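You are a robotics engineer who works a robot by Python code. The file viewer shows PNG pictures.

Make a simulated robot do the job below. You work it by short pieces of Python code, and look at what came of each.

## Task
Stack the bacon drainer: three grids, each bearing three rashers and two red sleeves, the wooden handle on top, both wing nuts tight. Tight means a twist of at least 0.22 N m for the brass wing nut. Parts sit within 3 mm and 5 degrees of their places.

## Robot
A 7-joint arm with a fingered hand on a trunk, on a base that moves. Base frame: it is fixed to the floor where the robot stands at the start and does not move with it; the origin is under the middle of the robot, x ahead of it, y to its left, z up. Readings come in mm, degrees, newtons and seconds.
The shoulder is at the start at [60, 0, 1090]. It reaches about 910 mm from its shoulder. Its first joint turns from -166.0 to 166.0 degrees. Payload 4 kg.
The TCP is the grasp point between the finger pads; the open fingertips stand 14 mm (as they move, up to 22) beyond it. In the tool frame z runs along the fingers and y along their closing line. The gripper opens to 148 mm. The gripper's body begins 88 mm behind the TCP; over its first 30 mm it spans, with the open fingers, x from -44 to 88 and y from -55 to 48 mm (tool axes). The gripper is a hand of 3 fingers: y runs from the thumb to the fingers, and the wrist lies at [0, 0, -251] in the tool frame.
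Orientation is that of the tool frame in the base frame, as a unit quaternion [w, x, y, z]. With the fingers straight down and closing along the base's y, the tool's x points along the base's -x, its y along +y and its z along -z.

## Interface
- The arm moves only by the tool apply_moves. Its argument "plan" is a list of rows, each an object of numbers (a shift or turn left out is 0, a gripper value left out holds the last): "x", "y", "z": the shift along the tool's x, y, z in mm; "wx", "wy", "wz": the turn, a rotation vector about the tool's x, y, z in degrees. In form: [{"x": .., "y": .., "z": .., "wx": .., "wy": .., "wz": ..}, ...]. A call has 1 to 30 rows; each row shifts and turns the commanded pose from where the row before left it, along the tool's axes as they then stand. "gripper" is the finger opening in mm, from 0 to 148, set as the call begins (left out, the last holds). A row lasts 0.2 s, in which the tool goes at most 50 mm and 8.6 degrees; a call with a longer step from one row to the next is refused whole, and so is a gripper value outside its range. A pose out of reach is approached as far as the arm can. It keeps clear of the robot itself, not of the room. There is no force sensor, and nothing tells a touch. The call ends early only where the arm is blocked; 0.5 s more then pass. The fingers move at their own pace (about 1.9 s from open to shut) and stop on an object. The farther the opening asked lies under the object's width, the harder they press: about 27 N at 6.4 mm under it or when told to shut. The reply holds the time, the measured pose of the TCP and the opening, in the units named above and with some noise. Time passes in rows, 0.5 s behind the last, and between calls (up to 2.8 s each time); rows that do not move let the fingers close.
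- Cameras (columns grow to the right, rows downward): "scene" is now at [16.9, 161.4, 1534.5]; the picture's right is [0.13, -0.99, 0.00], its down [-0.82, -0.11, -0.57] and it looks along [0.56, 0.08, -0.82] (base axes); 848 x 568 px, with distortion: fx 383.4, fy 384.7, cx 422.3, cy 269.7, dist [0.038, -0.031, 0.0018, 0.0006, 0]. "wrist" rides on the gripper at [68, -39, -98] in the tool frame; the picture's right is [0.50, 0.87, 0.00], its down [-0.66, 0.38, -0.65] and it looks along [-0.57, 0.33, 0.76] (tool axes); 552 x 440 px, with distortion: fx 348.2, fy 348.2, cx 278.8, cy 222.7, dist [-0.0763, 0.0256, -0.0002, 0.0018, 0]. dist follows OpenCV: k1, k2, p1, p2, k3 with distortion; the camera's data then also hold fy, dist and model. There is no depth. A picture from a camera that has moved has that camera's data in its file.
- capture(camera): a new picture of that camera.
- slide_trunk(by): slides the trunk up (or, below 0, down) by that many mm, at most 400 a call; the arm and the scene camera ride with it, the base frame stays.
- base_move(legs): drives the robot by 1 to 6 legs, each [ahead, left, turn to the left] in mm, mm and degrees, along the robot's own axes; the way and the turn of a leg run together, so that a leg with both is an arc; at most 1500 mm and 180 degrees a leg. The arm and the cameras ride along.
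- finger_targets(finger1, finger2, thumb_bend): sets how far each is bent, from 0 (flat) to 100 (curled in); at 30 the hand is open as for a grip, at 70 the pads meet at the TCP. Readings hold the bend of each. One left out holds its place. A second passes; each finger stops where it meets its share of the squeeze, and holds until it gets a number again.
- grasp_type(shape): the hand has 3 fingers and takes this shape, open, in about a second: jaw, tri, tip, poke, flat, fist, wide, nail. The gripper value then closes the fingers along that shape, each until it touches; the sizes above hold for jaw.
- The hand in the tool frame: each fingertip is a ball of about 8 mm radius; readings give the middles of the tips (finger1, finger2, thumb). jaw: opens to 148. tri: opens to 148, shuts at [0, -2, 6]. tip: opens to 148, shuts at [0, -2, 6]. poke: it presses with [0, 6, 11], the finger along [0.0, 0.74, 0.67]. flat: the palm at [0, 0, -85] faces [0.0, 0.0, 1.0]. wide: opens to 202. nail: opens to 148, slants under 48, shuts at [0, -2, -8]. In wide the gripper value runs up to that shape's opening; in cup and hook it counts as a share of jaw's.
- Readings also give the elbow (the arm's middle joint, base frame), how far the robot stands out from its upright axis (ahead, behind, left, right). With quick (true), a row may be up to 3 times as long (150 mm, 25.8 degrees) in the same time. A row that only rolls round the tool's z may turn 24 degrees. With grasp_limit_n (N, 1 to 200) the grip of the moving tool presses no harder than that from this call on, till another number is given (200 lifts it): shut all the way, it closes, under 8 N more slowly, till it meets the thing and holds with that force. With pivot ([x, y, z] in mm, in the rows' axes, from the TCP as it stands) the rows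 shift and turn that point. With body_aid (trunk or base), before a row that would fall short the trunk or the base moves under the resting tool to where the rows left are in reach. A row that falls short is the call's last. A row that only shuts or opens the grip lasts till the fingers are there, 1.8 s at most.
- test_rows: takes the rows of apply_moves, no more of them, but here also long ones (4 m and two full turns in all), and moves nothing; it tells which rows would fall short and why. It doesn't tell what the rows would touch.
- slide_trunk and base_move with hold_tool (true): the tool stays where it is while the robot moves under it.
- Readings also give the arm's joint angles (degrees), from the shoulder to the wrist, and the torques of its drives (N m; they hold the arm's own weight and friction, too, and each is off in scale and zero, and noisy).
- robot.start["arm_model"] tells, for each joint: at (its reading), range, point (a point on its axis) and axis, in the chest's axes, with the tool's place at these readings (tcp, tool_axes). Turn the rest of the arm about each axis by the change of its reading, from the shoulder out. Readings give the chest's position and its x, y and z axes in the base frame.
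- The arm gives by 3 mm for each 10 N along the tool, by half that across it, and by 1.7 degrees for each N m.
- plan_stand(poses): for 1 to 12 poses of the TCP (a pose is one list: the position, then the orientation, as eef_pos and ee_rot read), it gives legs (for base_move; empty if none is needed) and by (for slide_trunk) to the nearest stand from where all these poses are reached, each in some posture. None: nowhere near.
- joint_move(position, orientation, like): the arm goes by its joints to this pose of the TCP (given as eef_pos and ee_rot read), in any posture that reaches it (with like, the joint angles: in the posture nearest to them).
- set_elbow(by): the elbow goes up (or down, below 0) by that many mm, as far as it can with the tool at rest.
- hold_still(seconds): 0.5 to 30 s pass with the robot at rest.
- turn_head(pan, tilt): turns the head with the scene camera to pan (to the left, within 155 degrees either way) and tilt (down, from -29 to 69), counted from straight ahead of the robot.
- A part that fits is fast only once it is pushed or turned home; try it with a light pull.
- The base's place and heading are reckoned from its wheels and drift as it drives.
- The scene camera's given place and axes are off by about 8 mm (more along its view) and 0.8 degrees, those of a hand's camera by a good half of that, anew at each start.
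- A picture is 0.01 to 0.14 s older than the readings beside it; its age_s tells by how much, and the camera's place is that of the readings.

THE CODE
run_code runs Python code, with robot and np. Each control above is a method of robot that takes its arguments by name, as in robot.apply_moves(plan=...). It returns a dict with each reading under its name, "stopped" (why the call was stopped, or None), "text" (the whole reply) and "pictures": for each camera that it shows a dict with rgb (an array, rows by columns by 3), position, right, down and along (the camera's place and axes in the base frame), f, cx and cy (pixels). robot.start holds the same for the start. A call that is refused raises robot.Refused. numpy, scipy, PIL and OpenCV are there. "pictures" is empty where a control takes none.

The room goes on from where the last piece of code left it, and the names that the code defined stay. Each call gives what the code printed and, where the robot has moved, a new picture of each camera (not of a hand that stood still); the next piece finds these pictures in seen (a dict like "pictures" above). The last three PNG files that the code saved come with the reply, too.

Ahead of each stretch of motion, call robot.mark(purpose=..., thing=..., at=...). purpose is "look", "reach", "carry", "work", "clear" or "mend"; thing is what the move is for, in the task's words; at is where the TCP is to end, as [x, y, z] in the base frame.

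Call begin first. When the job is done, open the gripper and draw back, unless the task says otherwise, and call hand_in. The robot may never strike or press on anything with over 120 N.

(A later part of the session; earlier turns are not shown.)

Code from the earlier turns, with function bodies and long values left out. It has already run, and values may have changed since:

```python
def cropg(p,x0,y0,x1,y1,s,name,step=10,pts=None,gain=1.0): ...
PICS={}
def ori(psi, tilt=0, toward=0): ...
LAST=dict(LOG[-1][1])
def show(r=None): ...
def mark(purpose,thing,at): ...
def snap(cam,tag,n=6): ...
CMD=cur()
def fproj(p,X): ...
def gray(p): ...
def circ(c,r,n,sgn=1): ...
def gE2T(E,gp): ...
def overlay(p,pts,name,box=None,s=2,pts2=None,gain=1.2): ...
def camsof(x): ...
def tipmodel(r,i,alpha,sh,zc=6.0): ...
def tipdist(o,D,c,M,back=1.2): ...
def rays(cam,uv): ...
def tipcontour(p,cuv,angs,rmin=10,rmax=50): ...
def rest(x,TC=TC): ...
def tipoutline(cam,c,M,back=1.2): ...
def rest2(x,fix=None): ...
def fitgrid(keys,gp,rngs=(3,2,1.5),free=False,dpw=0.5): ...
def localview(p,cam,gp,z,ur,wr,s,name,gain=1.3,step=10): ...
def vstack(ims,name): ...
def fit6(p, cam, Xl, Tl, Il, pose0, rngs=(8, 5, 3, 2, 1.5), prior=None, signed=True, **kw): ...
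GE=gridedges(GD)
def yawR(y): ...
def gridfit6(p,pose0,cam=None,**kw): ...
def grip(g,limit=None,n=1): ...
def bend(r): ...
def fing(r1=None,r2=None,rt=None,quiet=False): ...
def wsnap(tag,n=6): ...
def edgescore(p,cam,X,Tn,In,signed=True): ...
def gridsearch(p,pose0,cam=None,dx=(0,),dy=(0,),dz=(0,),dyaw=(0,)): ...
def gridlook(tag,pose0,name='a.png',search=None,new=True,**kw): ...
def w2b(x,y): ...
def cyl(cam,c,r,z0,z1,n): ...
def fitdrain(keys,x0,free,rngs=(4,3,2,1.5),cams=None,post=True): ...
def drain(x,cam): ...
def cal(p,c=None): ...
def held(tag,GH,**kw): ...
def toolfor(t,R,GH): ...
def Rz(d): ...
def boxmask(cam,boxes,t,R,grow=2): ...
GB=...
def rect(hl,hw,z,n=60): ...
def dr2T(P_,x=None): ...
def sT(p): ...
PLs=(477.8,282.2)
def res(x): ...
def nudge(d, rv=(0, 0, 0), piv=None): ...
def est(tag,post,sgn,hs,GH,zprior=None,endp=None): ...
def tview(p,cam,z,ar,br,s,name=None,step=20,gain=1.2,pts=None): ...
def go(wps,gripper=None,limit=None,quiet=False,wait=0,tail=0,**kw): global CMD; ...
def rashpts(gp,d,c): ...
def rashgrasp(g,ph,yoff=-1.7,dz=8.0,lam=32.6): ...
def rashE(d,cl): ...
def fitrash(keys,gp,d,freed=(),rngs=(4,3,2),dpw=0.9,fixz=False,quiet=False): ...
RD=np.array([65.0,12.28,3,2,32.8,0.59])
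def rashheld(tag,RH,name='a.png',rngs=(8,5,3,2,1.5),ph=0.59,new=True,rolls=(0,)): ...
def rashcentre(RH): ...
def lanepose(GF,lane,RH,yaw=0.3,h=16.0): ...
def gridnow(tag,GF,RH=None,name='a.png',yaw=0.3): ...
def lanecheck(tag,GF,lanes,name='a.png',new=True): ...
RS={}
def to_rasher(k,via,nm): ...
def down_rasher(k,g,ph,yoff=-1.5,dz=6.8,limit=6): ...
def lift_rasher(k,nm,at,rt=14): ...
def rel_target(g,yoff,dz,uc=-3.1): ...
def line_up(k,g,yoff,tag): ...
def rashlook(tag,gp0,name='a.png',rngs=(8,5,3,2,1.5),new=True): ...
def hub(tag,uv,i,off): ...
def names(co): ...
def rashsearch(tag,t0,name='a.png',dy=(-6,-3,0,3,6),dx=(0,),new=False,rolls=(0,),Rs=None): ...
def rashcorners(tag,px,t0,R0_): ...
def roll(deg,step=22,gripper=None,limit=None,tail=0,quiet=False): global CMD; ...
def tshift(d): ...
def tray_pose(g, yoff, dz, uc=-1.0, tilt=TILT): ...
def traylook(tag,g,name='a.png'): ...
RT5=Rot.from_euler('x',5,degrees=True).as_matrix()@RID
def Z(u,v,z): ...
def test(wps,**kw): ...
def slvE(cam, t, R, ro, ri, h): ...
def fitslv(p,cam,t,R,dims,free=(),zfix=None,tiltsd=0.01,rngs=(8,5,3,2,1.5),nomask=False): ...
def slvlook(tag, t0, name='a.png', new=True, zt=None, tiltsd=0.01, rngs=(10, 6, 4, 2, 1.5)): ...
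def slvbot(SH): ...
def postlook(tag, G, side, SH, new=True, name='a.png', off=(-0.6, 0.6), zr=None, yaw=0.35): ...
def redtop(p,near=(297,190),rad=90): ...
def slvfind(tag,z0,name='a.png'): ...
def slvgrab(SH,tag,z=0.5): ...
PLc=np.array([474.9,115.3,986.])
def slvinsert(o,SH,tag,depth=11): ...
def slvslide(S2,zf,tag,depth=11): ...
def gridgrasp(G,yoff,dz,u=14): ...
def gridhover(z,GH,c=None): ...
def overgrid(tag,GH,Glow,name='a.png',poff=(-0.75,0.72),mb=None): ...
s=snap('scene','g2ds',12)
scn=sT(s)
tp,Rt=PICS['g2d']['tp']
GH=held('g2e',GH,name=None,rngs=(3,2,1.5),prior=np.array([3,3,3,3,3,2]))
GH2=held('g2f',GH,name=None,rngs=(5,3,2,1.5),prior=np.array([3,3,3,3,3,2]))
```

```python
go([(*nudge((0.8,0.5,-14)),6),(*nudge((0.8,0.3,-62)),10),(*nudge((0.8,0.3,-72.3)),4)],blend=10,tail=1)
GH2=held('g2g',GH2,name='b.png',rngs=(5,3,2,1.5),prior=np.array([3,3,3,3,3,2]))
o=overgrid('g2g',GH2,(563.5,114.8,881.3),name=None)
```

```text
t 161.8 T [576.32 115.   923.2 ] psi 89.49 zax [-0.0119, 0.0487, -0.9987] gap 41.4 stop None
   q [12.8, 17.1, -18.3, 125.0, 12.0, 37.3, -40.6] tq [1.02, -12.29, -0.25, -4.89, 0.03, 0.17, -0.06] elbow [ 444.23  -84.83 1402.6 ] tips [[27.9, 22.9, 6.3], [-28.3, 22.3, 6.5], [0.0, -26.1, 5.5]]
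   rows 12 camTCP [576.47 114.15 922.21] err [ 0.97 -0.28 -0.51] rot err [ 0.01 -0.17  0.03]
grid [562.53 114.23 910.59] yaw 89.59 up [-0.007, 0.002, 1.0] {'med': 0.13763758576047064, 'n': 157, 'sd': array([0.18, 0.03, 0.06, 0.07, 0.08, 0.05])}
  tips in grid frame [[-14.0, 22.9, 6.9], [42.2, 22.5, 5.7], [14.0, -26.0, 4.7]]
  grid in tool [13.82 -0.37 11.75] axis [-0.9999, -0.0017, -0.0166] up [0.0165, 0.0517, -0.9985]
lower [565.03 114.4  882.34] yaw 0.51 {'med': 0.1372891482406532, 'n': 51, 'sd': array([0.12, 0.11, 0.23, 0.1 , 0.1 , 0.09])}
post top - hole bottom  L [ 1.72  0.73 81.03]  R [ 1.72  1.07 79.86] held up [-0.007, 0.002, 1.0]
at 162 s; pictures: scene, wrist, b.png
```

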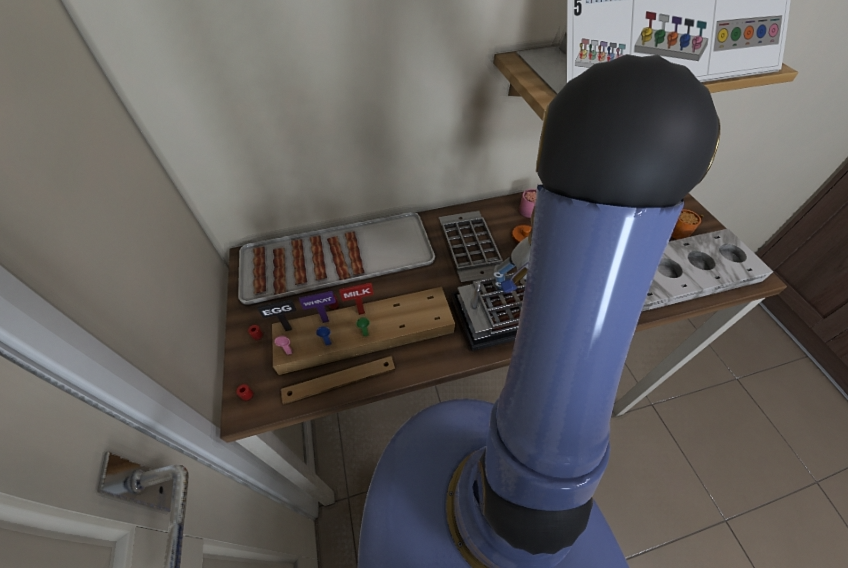

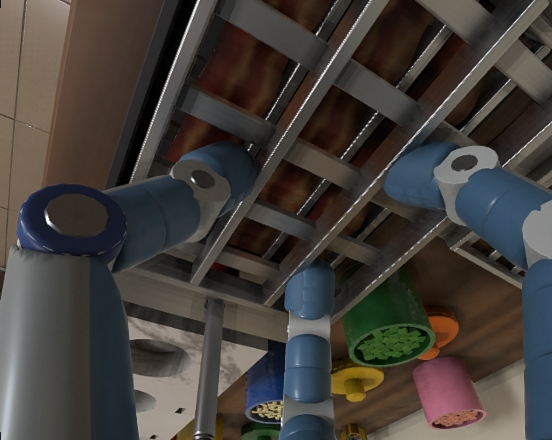

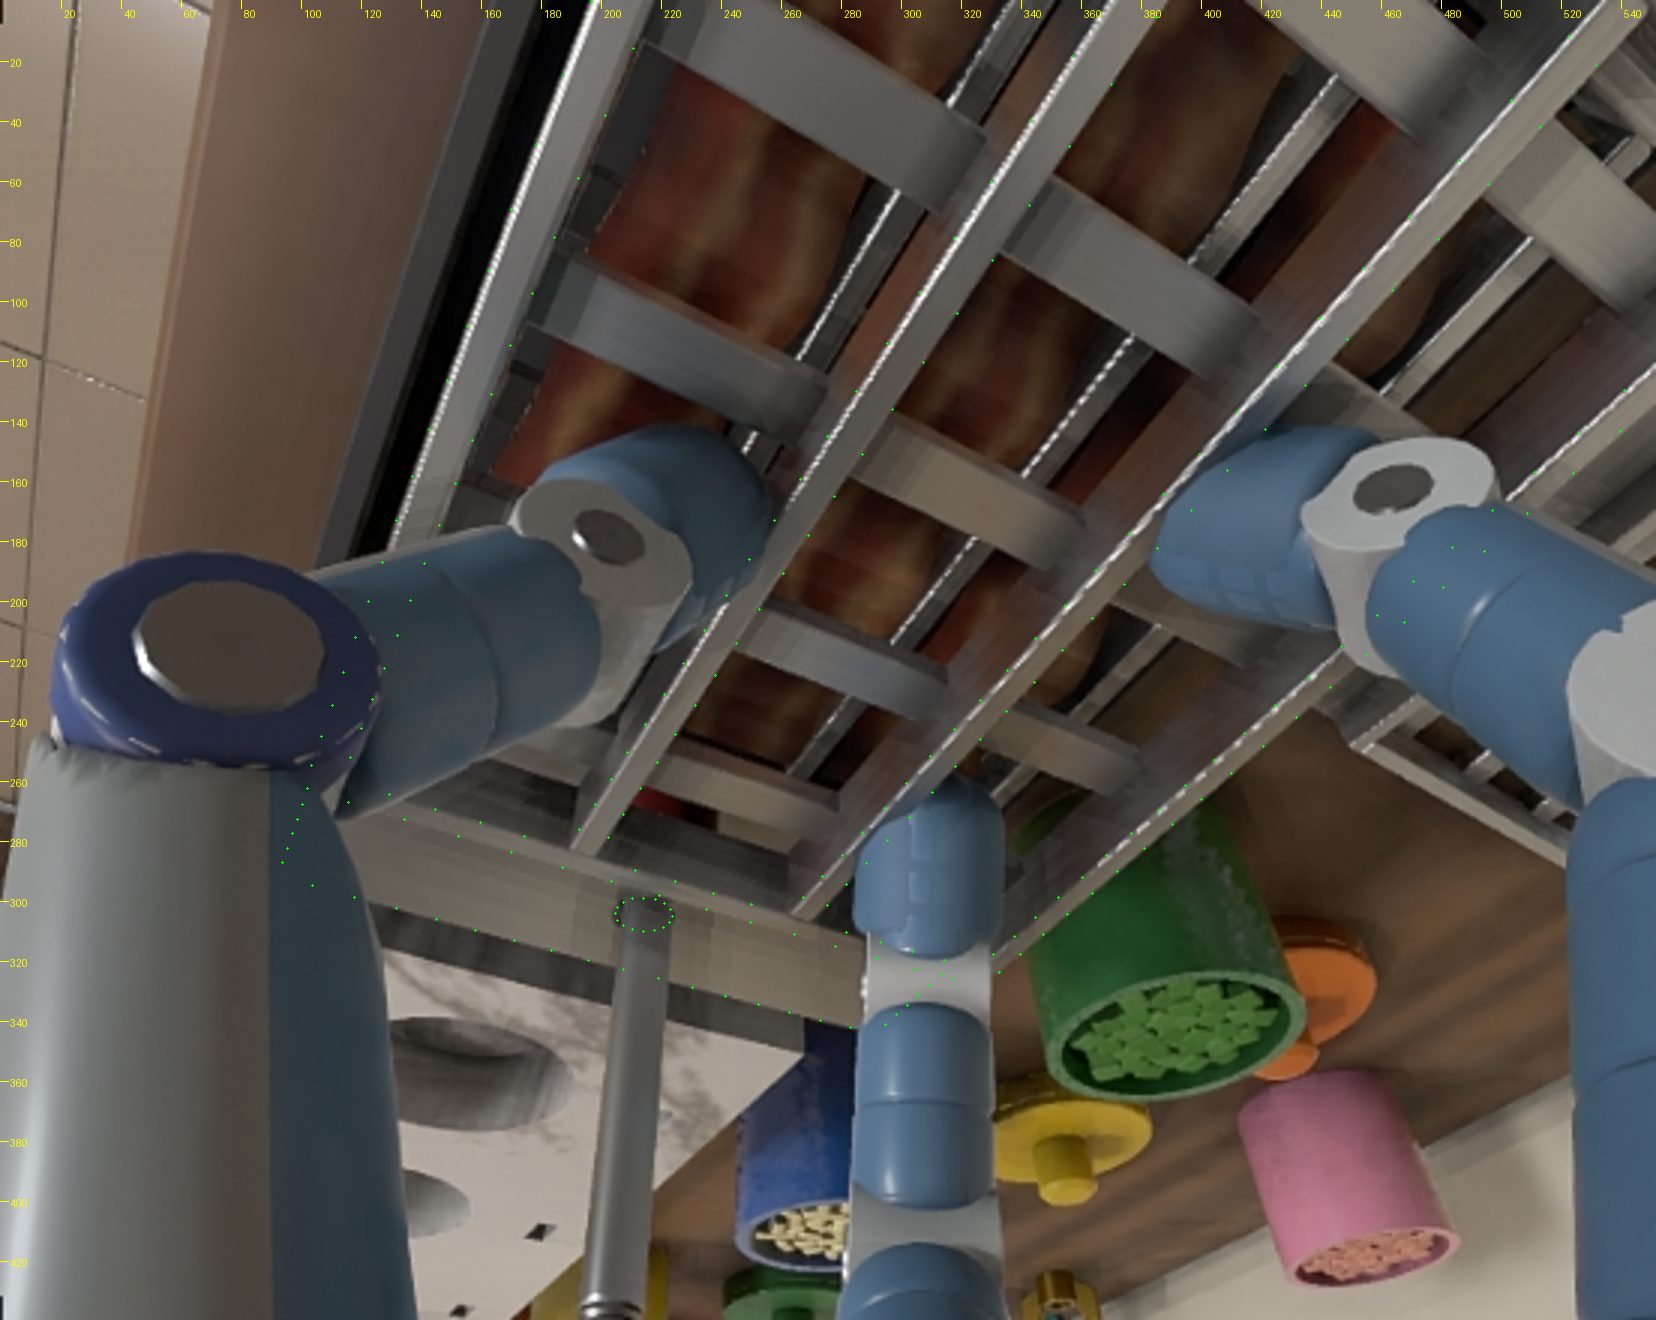

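```python
mark('clear','grid',(570,135,955))
c0=CMD
go([(c0[0]+[0,6.5,1.5],c0[1],4),(c0[0]+[0,7,16],c0[1],10),(c0[0]+[-6,14,36],ori(90),20)],gripper=60,blend=8,tail=1,quiet=True)
wsnap('g2h'); GF2,yw=gridnow('g2h',(563.5,115,909.3),None,name='b.png')
g=RS[6][0].copy(); g[2]=870.4; g[0]-=1.0
tg,tR=tray_pose(g,-3,10.6,uc=9)
mark('reach','rasher',tg)
wps=[(np.array([520,215,965.]),ori(65),35),(np.array([310,338,935.]),ori(8,4,-90),42),(tg+[0,0,12],tR,22)]
go(wps,gripper=44,limit=9,tail=1)
g=traylook('r6a',g)
```

```text
grid (command frame) [562.92 114.45 910.71] yaw 0.41 {'med': 0.0958620899839498, 'n': 162, 'sd': array([0.13, 0.03, 0.08, 0.09, 0.09, 0.05])}
t 166.6 T [262.71 359.3  890.8 ] psi -0.57 zax [-0.0838, -0.0088, -0.9964] gap 43.9 stop None
   q [-6.9, 51.6, 9.2, 68.9, -2.9, 59.3, -77.1] tq [0.71, -22.02, 1.77, -6.52, 0.12, -0.06, -0.01] elbow [ 364.05   71.63 1269.6 ] tips [[25.4, 13.8, 6.2], [-25.7, 14.9, 6.4], [0.3, -29.5, 5.5]]
   rows 16 camTCP [263.18 359.88 890.18] err [ 0.51  2.95 -2.94] rot err [-0.36 -0.12  0.05]
rasher [267.34 347.87 873.99  -1.12] inl 48 | in tool [ 9.5  -4.83 18.88] | meas-cmd [-0.89  2.55 -3.04] [-0.36 -0.12  0.05]
at 167 s; pictures: scene, wrist, b.png, a.png
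```

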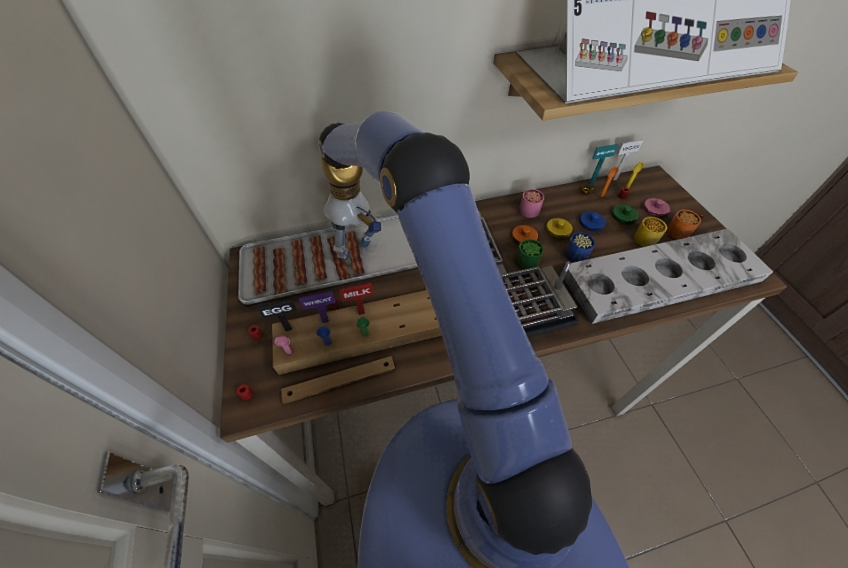

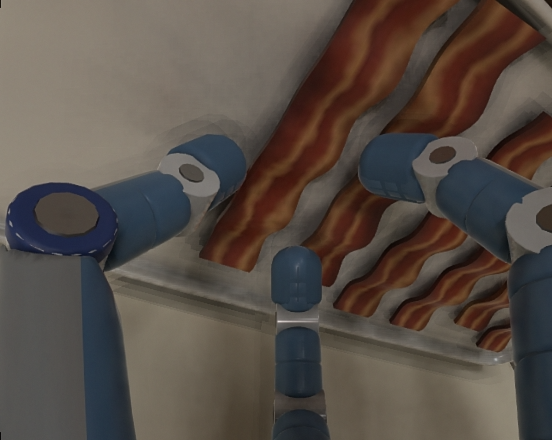

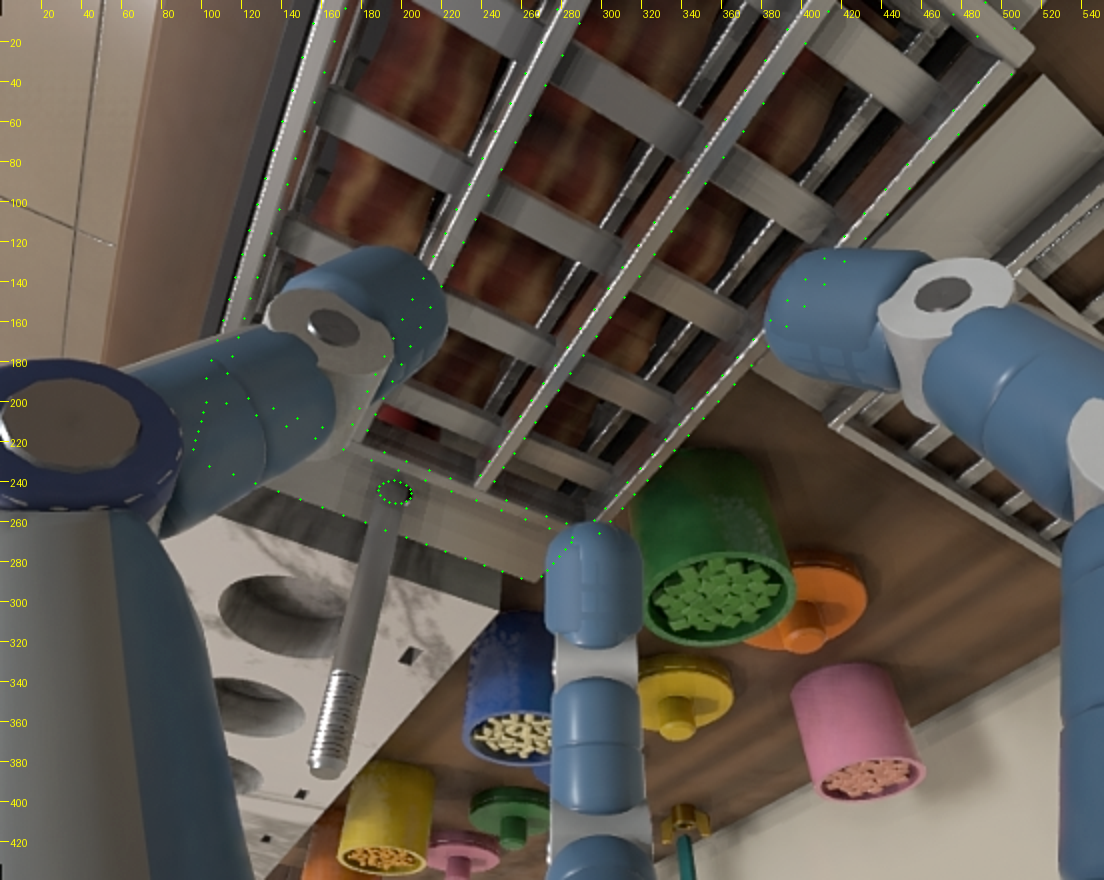

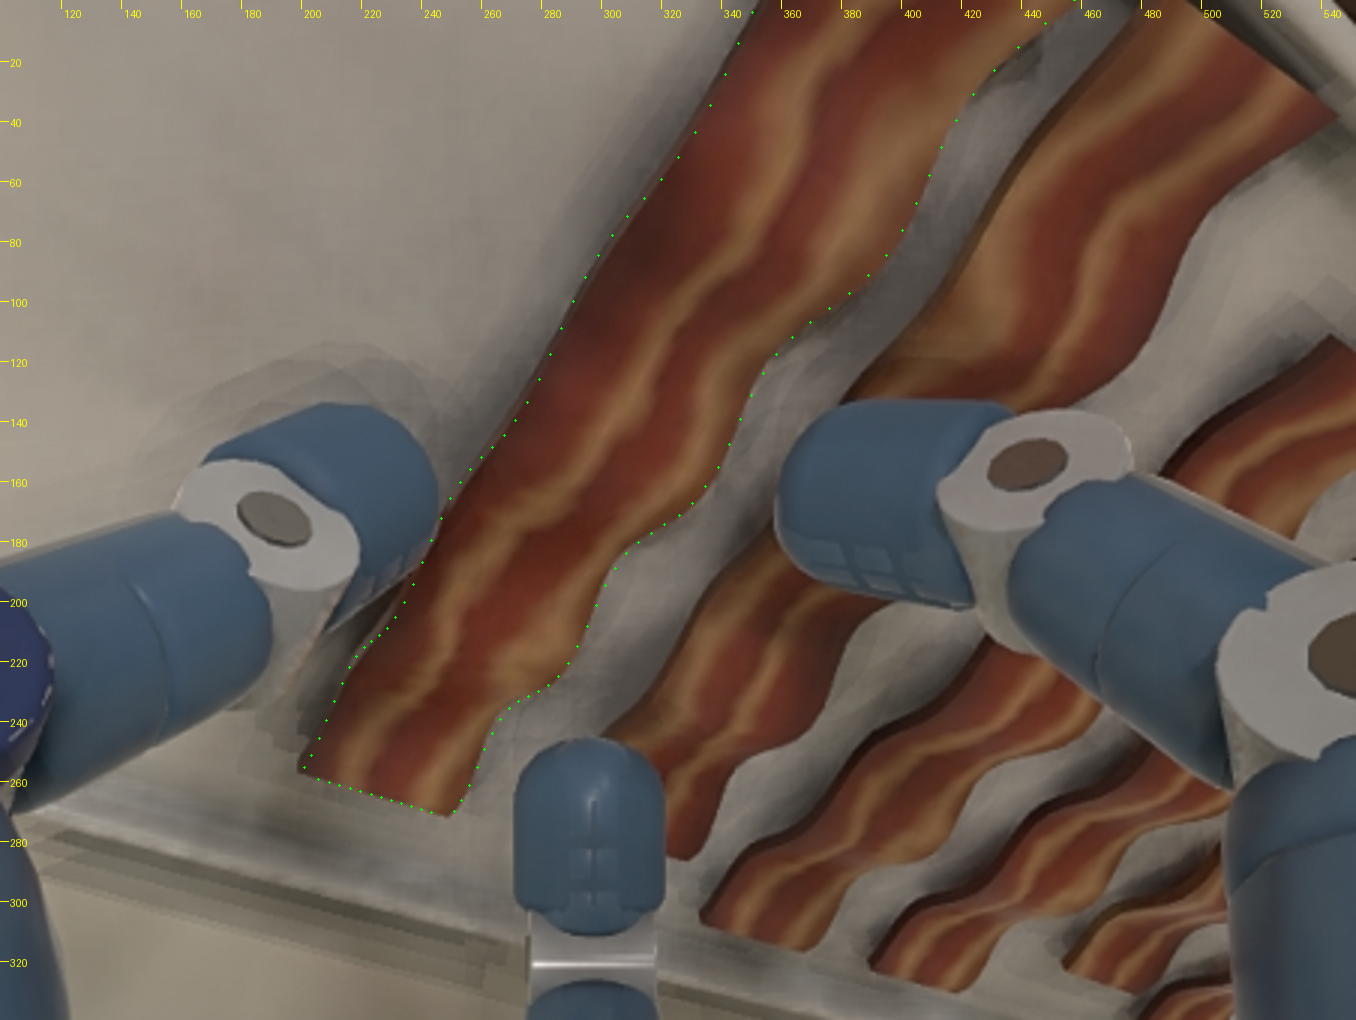

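```python
def trayfit(tag,g0,z):
    best=None
    for du in(-3,0,3):
      for dv in(-2.5,0,2.5):
        g1=np.array(g0,float)+[dv,du,0,0]; g1[2]=z
        g1,d,c,O_=fitrash((tag,),g1,RD,(),rngs=(5,3,2,1.5),fixz=True,quiet=True)
        q,n,ok=O_[0]; s=(np.abs(((rashpts(g1,d,c[0])-q)*n).sum(1))[ok]<0.7).sum()
        if best is None or s>best[0]: best=(s,g1)
    return best[1],best[0]
for z in(872.8,874):
    g6,_=trayfit('r6a',g,z); g5,n5=trayfit('r6a',RS[5][0],z); print(g6,_,g5,n5)
    tp,Rt=PICS['r6a']['tp']
    for tip in LAST['fingertips'][:2]:
        P_=tp+Rt@np.array(tip); print('  to #6 edge %.1f  to #5 edge %.1f'%((yawR(g6[3]).T@(P_-g6[:3]))[1]-12.3,-(yawR(g5[3]).T@(P_-g5[:3]))[1]-12.3))
```

```text
[266.74 349.09 872.8   -1.17] 49 [229.43 342.59 872.8   -5.8 ] 42
  to #6 edge 4.7  to #5 edge 7.1
  to #6 edge 5.4  to #5 edge 10.6
[267.37 347.85 874.    -1.14] 48 [230.43 342.82 874.    -5.79] 42
  to #6 edge 5.3  to #5 edge 6.1
  to #6 edge 6.0  to #5 edge 9.6
at 167 s; pictures: none, as the robot has not moved
```

```python
c0=CMD; tg=np.array([c0[0][0]-0.9,c0[0][1],881.7]); tR=ori(-1.1,5,-91.1)
go([(tg+[0,0,7],tR,4),(tg,tR,4)],blend=8,tail=1)
_=traylook('r6b',np.r_[g[:2],872,g[3]],name=None)
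fing(None,None,8.5)
RHn=rashsearch('r6c',(9,1.5,11.5),dy=(-2,0,2),new=True,Rs=RT5)
```

```text
t 167.9 T [261.21 355.89 884.2 ] psi -1.38 zax [-0.086, -0.0111, -0.9962] gap 44.2 stop None
   q [-6.7, 52.0, 9.5, 69.6, -2.8, 58.4, -77.6] tq [0.57, -16.56, 1.46, -5.14, -0.12, -0.25, -0.05] elbow [ 362.36   73.36 1271.2 ] tips [[25.8, 14.1, 4.6], [-25.7, 14.9, 6.4], [0.3, -29.5, 5.5]]
   rows 5 camTCP [260.8  354.92 882.55] err [-0.97 -2.02  0.85] rot err [-0.45  0.08  0.2 ]
rasher [267.95 350.85 869.7   -1.02] inl 53 | in tool [ 6.57 -5.7  11.64] | meas-cmd [-2.37 -2.42  0.75] [-0.45  0.08  0.2 ]
t 169.2 T [263.07 354.73 883.9 ] psi -1.15 zax [-0.0863, -0.0129, -0.9962] gap 28.3 stop None
   q [-6.7, 52.0, 9.5, 69.6, -2.9, 58.4, -77.6] tq [-0.46, -17.4, 2.08, -4.79, 0.16, -0.35, -0.02] elbow [ 362.36   73.36 1271.2 ] tips [[25.1, 15.2, 5.2], [-25.9, 16.2, 5.8], [-0.2, -20.0, 8.8]]
   bend [59.0, 58.0, 66.0] camTCP [263.11 356.01 884.09] err [ 1.35 -0.93  2.39] rot err [-0.55  0.03  0.09]
rasher in tool [ 6.01 -0.25 12.94] axis [-1.0, 0.022, -0.003] roll 7.6 inl 47 {'med': 0.3735323080140292, 'n': 65, 'sd': array([0.11, 0.1 , 0.38, 0.89, 0.38, 0.18])}
at 169 s; pictures: scene, wrist, a.png
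```

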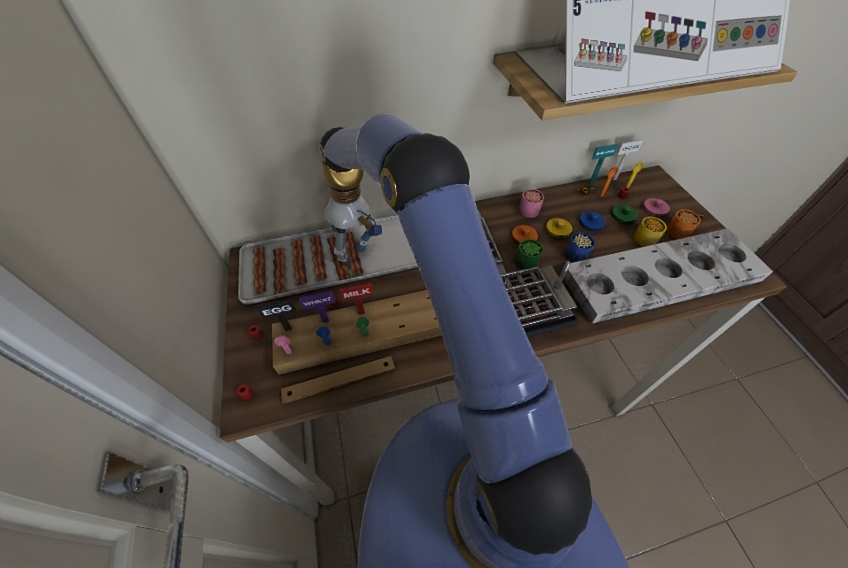

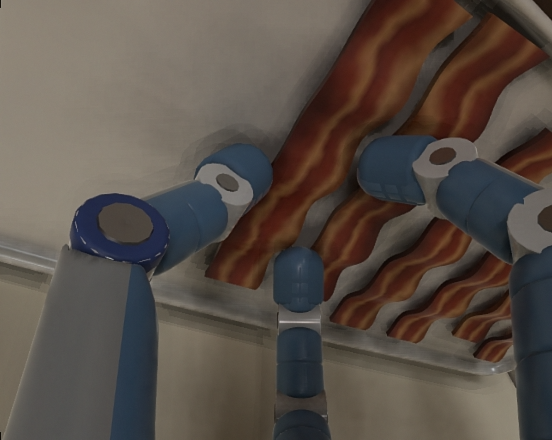

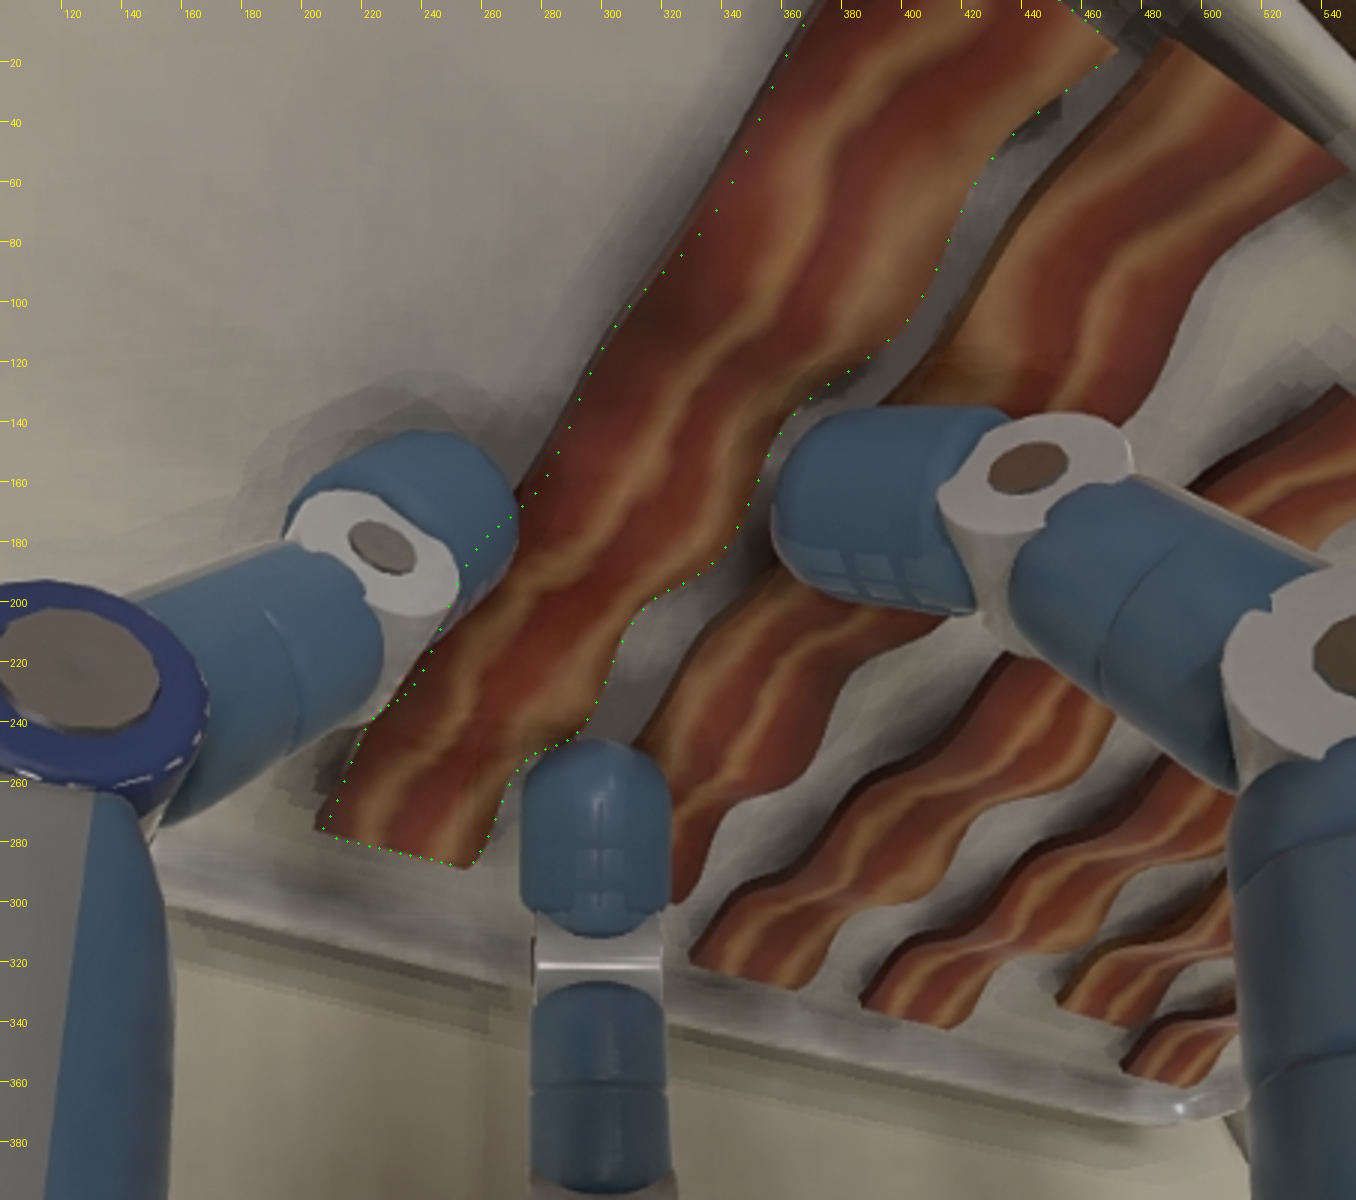

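```python
mark('carry','rasher',(570,146,934))
go([(CMD[0]+[0,0,10],CMD[1],4),(CMD[0]+[6,-1,22],CMD[1],8)],blend=15,tail=1)
RHn=rashsearch('r6d',(6,5,11.5),dy=(-3,0,3),new=True,Rs=RT5,rolls=(0,10))
t_,R_=RHn; print('edges',t_+R_@[-6-25,12,0],t_+R_@[-6+25,12,0],t_+R_@[0,-12,0])
```

```text
t 170.8 T [268.34 357.17 904.7 ] psi -1.04 zax [-0.0836, -0.0072, -0.9965] gap 26.7 stop None
   q [-6.1, 50.0, 9.6, 69.6, -2.9, 60.2, -77.9] tq [0.56, -20.81, 1.92, -7.02, 0.05, 0.03, -0.04] elbow [ 364.49   66.3  1279.5 ] tips [[24.4, 20.9, 6.3], [-25.3, 21.6, 6.7], [0.3, -11.6, 6.0]]
   rows 7 camTCP [269.29 356.74 903.15] err [ 1.52  0.8  -0.55] rot err [-0.26 -0.17  0.04]
rasher in tool [ 5.87  6.51 12.71] axis [-1.0, 0.004, -0.012] roll 13.7 inl 34 {'med': 0.17574919692909705, 'n': 37, 'sd': array([0.14, 0.2 , 0.47, 0.51, 0.51, 0.21])}
edges [36.88 18.04 15.92] [-13.12  18.24  15.34] [ 5.85 -5.15  9.87]
at 171 s; pictures: scene, wrist, a.png
```

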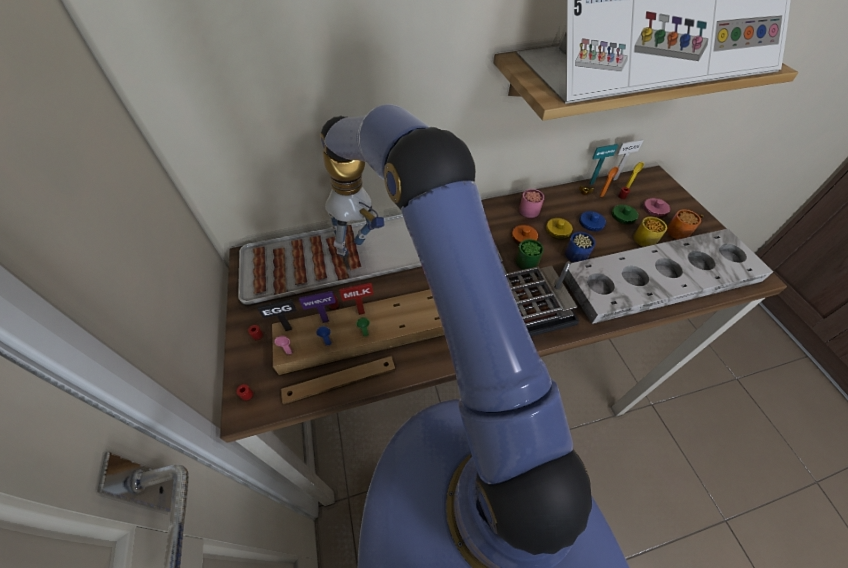

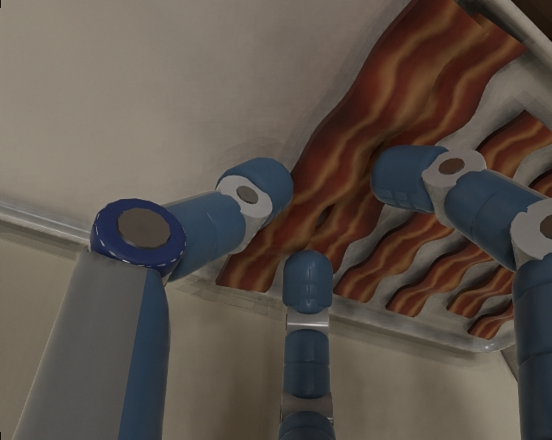

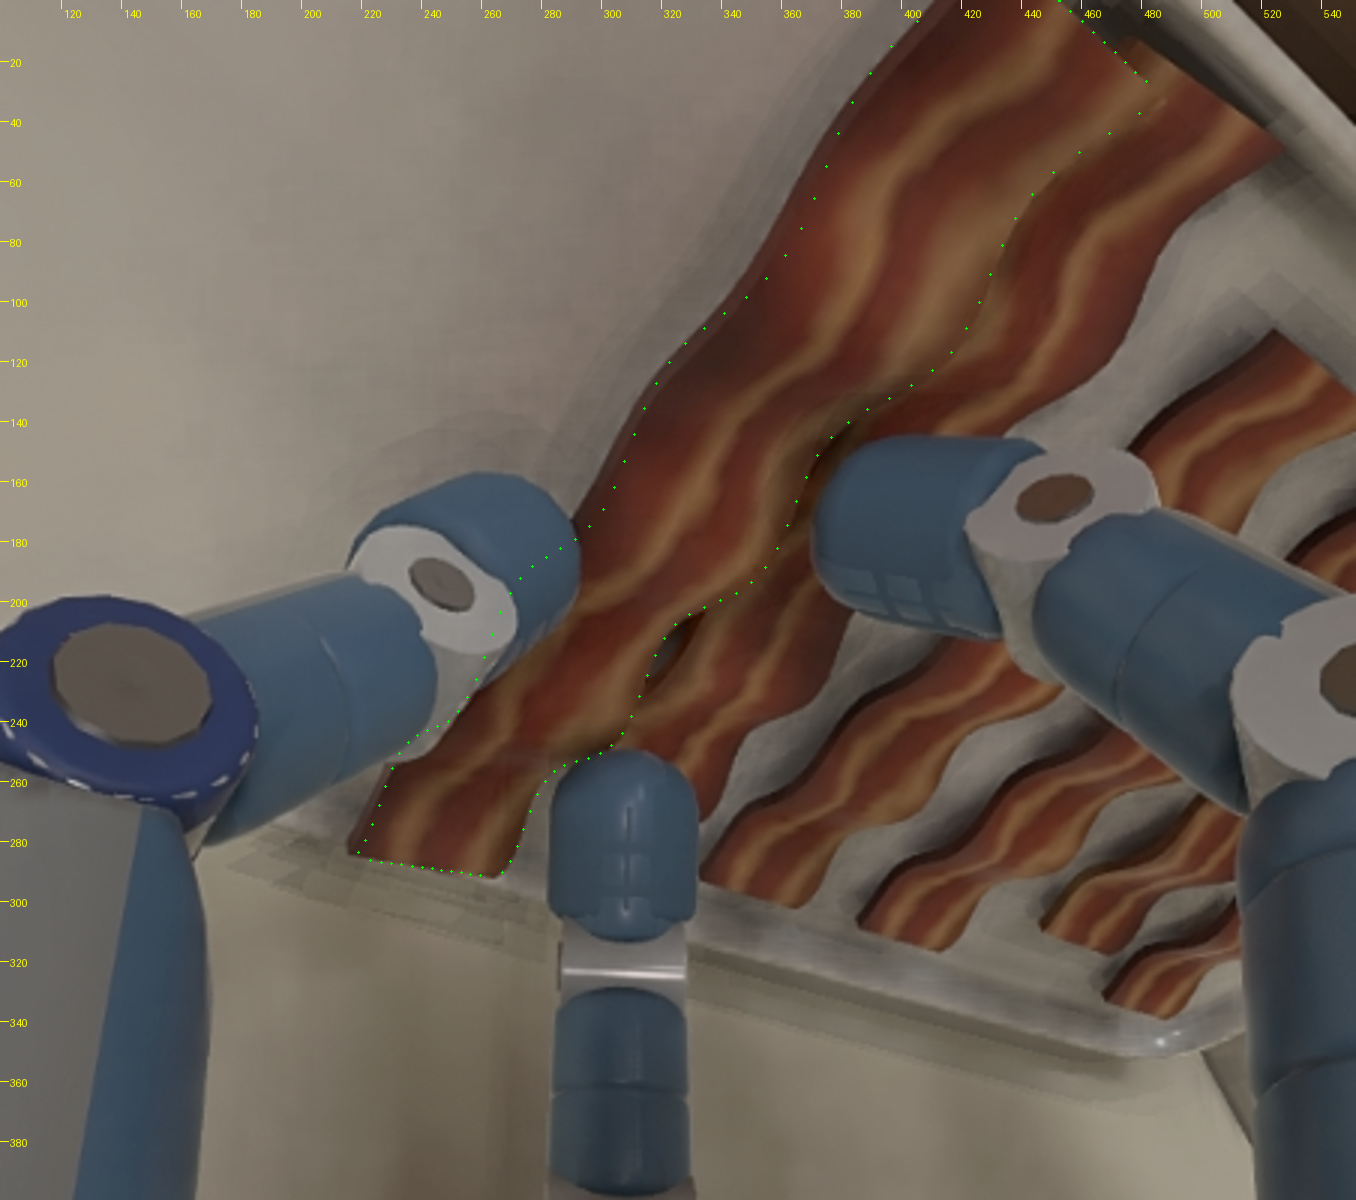

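```python
go([(np.array([365,338,925.]),ori(10,4,-90),22)],tail=1,quiet=True); show()
RH=rashsearch('r6e',RHn[0],dy=(-1.5,0,1.5),new=True,Rs=RHn[1])
t_,R_=RH; print('edges',t_+R_@[-6-25,12,0],t_+R_@[-6+25,12,0],t_+R_@[0,-12,0])
```

```text
t 172.7 T [364.56 338.63 923.8 ] psi 10.03 zax [-0.0634, -0.0079, -0.998] gap 26.7 stop None
   q [1.9, 43.1, 6.9, 78.3, -1.2, 58.9, -76.5] tq [0.18, -19.29, 1.17, -6.95, 0.0, 0.04, 0.01] elbow [ 408.13   43.59 1310.1 ] tips [[24.4, 20.9, 6.3], [-25.3, 21.6, 6.7], [0.3, -11.6, 6.0]]
rasher in tool [ 5.7   6.76 12.14] axis [-1.0, 0.002, -0.007] roll 15.5 inl 55 {'med': 0.11971095999313669, 'n': 58, 'sd': array([0.08, 0.15, 0.25, 0.41, 0.28, 0.16])}
edges [36.7  18.27 15.55] [-13.3   18.35  15.22] [ 5.71 -4.81  8.95]
at 173 s; pictures: scene, wrist, a.png
```

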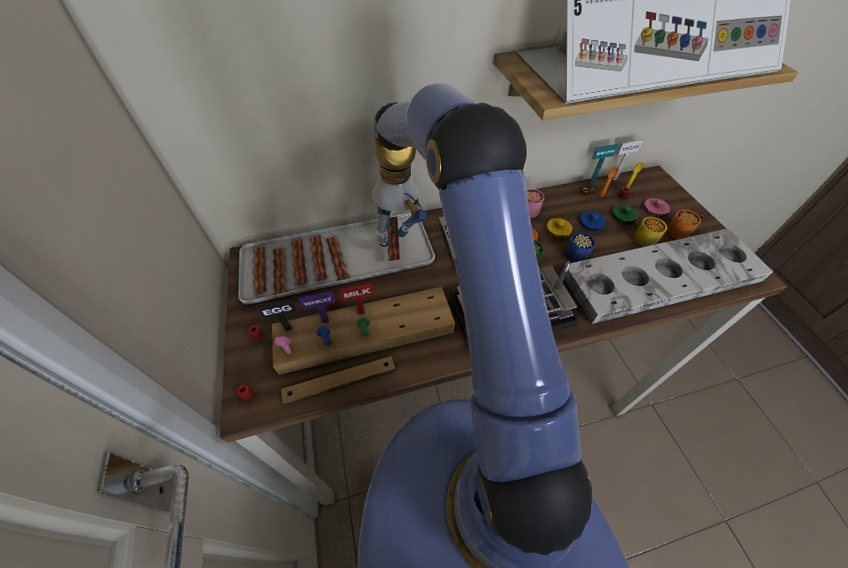

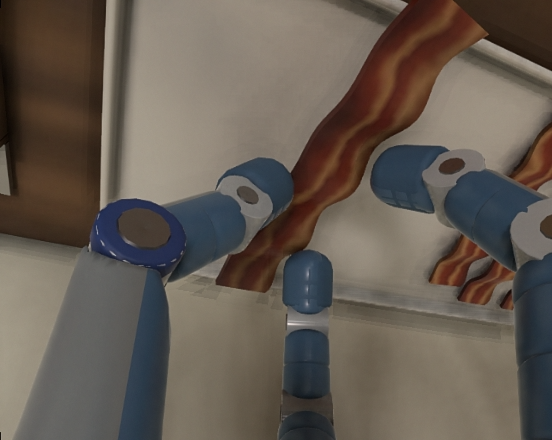

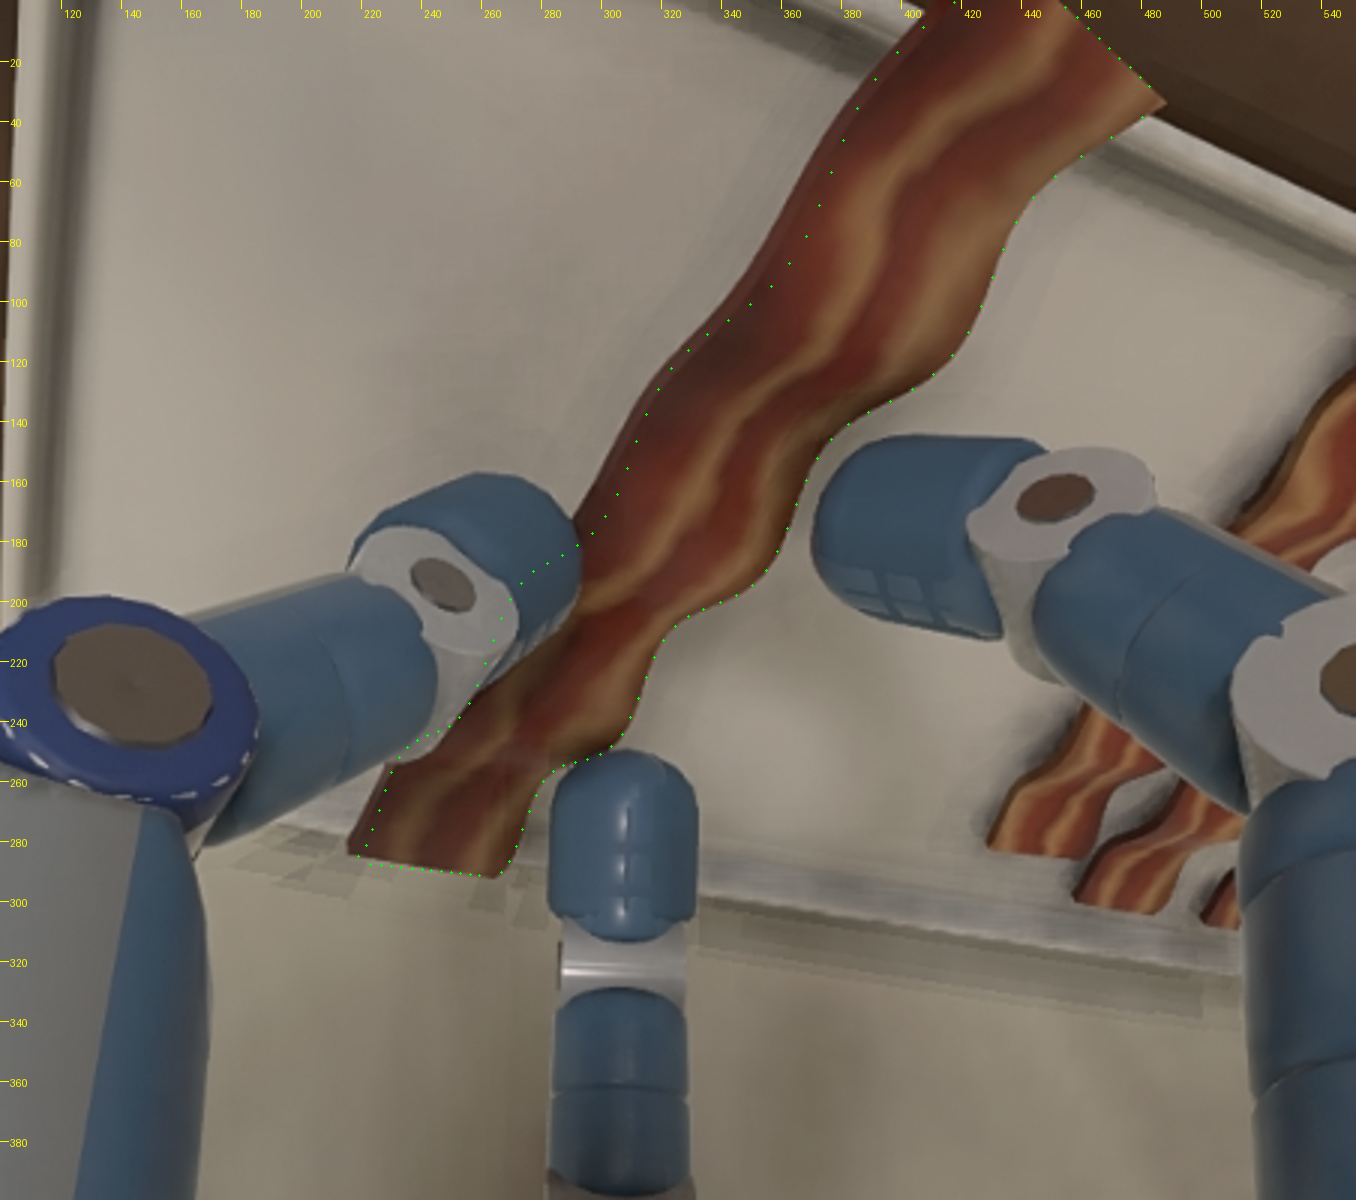

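```python
GF2=np.array([563.2,114.5,909.8])
def tolane(GF,lane,RH,tag,pre=[]):
    tg,tR=lanepose(GF,lane,RH,h=17.0)
    wps=pre+[(np.array([tg[0]-12,max(215,tg[1]+70),tg[2]+36]),ori(80),36),(tg+[0,8,21],tR,30),(tg+[0,0,11],tR,12)]
    go(wps,tail=1)
    RH=rashheld(tag,RH,name=None,rngs=(4,3,2,1.5)); t,yw=gridnow(tag,GF,RH)
    tp,Rt=PICS[tag]['tp']; e=Rz(yw).T@(tp+Rt@rashcentre(RH)-t)-[0,34*lane,25.2]
    return RH,t,e
RH,t,e=tolane(GF2,1,RH,'r6f'); print(e)
```

```text
t 175.9 T [566.97 145.14 946.8 ] psi 89.74 zax [-0.0016, -0.0012, -1.0] gap 20.6 stop None
   q [9.7, 18.5, -17.3, 117.0, 7.5, 45.6, -32.1] tq [0.42, -12.08, -0.34, -6.17, -0.03, 0.03, -0.02] elbow [ 436.53  -75.76 1396.8 ] tips [[24.6, 15.4, 5.7], [-26.3, 14.6, 6.6], [-0.1, -8.8, 6.6]]
   rows 15 camTCP [566.75 144.88 945.18] err [-0.59  2.45 -0.52] rot err [-0.14  0.02  0.06]
rasher in tool [ 5.7   6.76 12.14] axis [-1.0, 0.002, -0.007] roll 15.5 inl 0 {'med': 0.0, 'n': 0, 'sd': array([ 5.,  5.,  4., 30.,  5.,  5.])}
grid (command frame) [562.99 114.41 909.81] yaw 0.36 {'med': 0.0947754818964776, 'n': 87, 'sd': array([0.28, 0.02, 0.11, 0.11, 0.11, 0.04])}
  rasher in grid [ 0.29 34.07 36.  ] yaw 0.01
[ 0.24  0.08 10.78]
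at 176 s; pictures: scene, wrist, a.png
```

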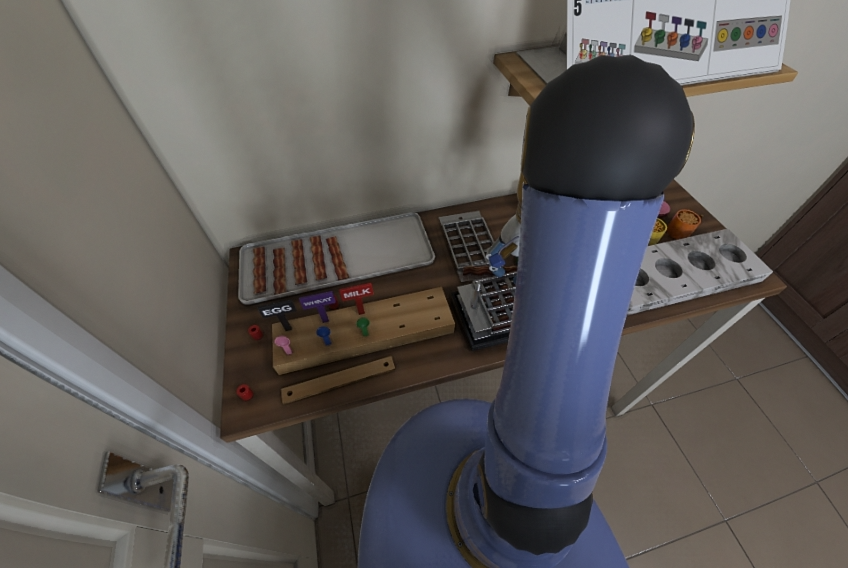

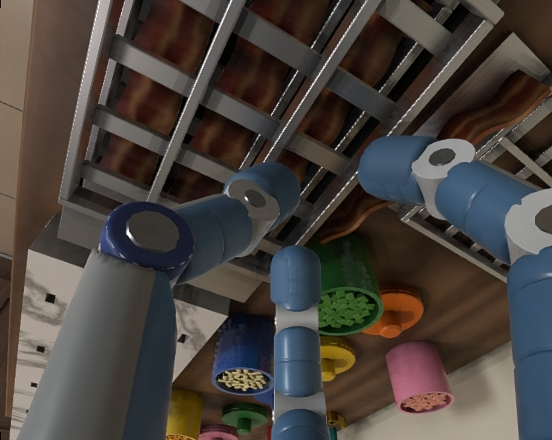

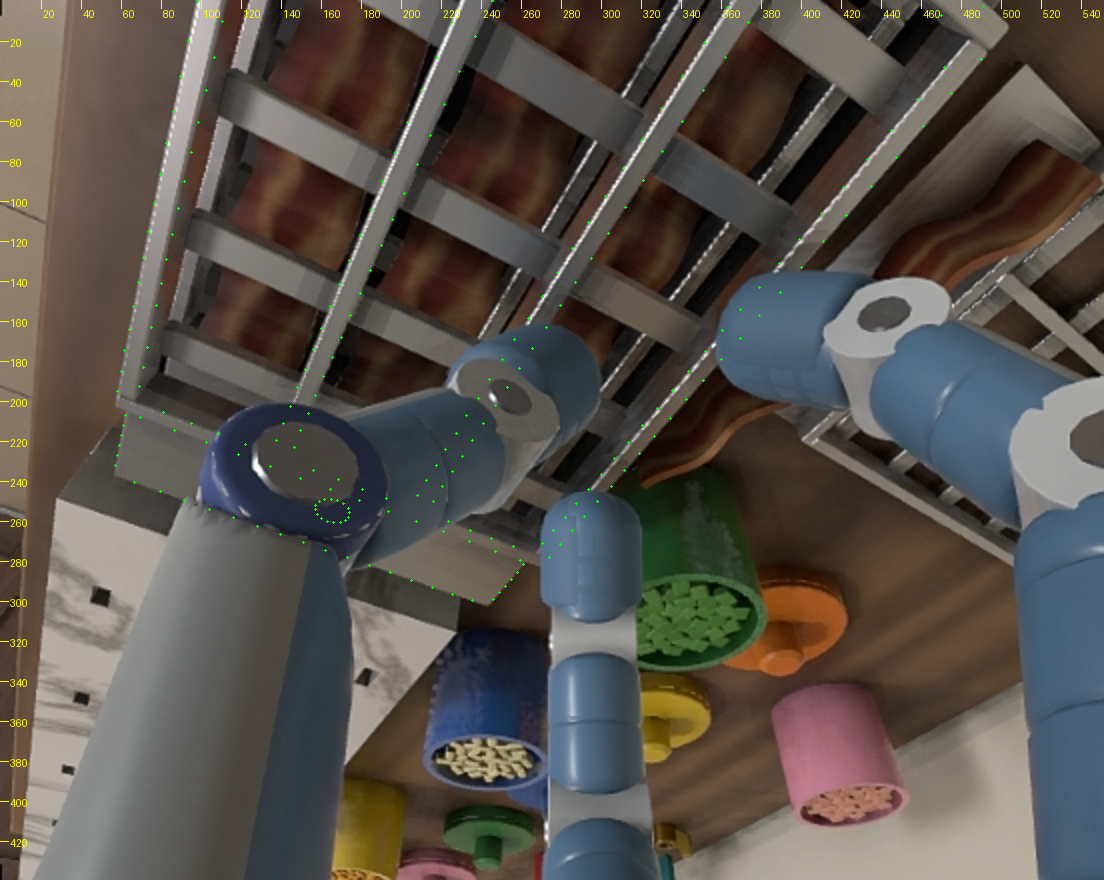

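```python
p=PICS['r6f']; cropg(p,290,10,552,290,5,'a.png',gain=1.5)
s=snap('scene','c3s',16); cropg(s,430,200,530,300,10,'b.png',gain=1.4)
```

```text
at 176 s; pictures: a.png, b.png
```

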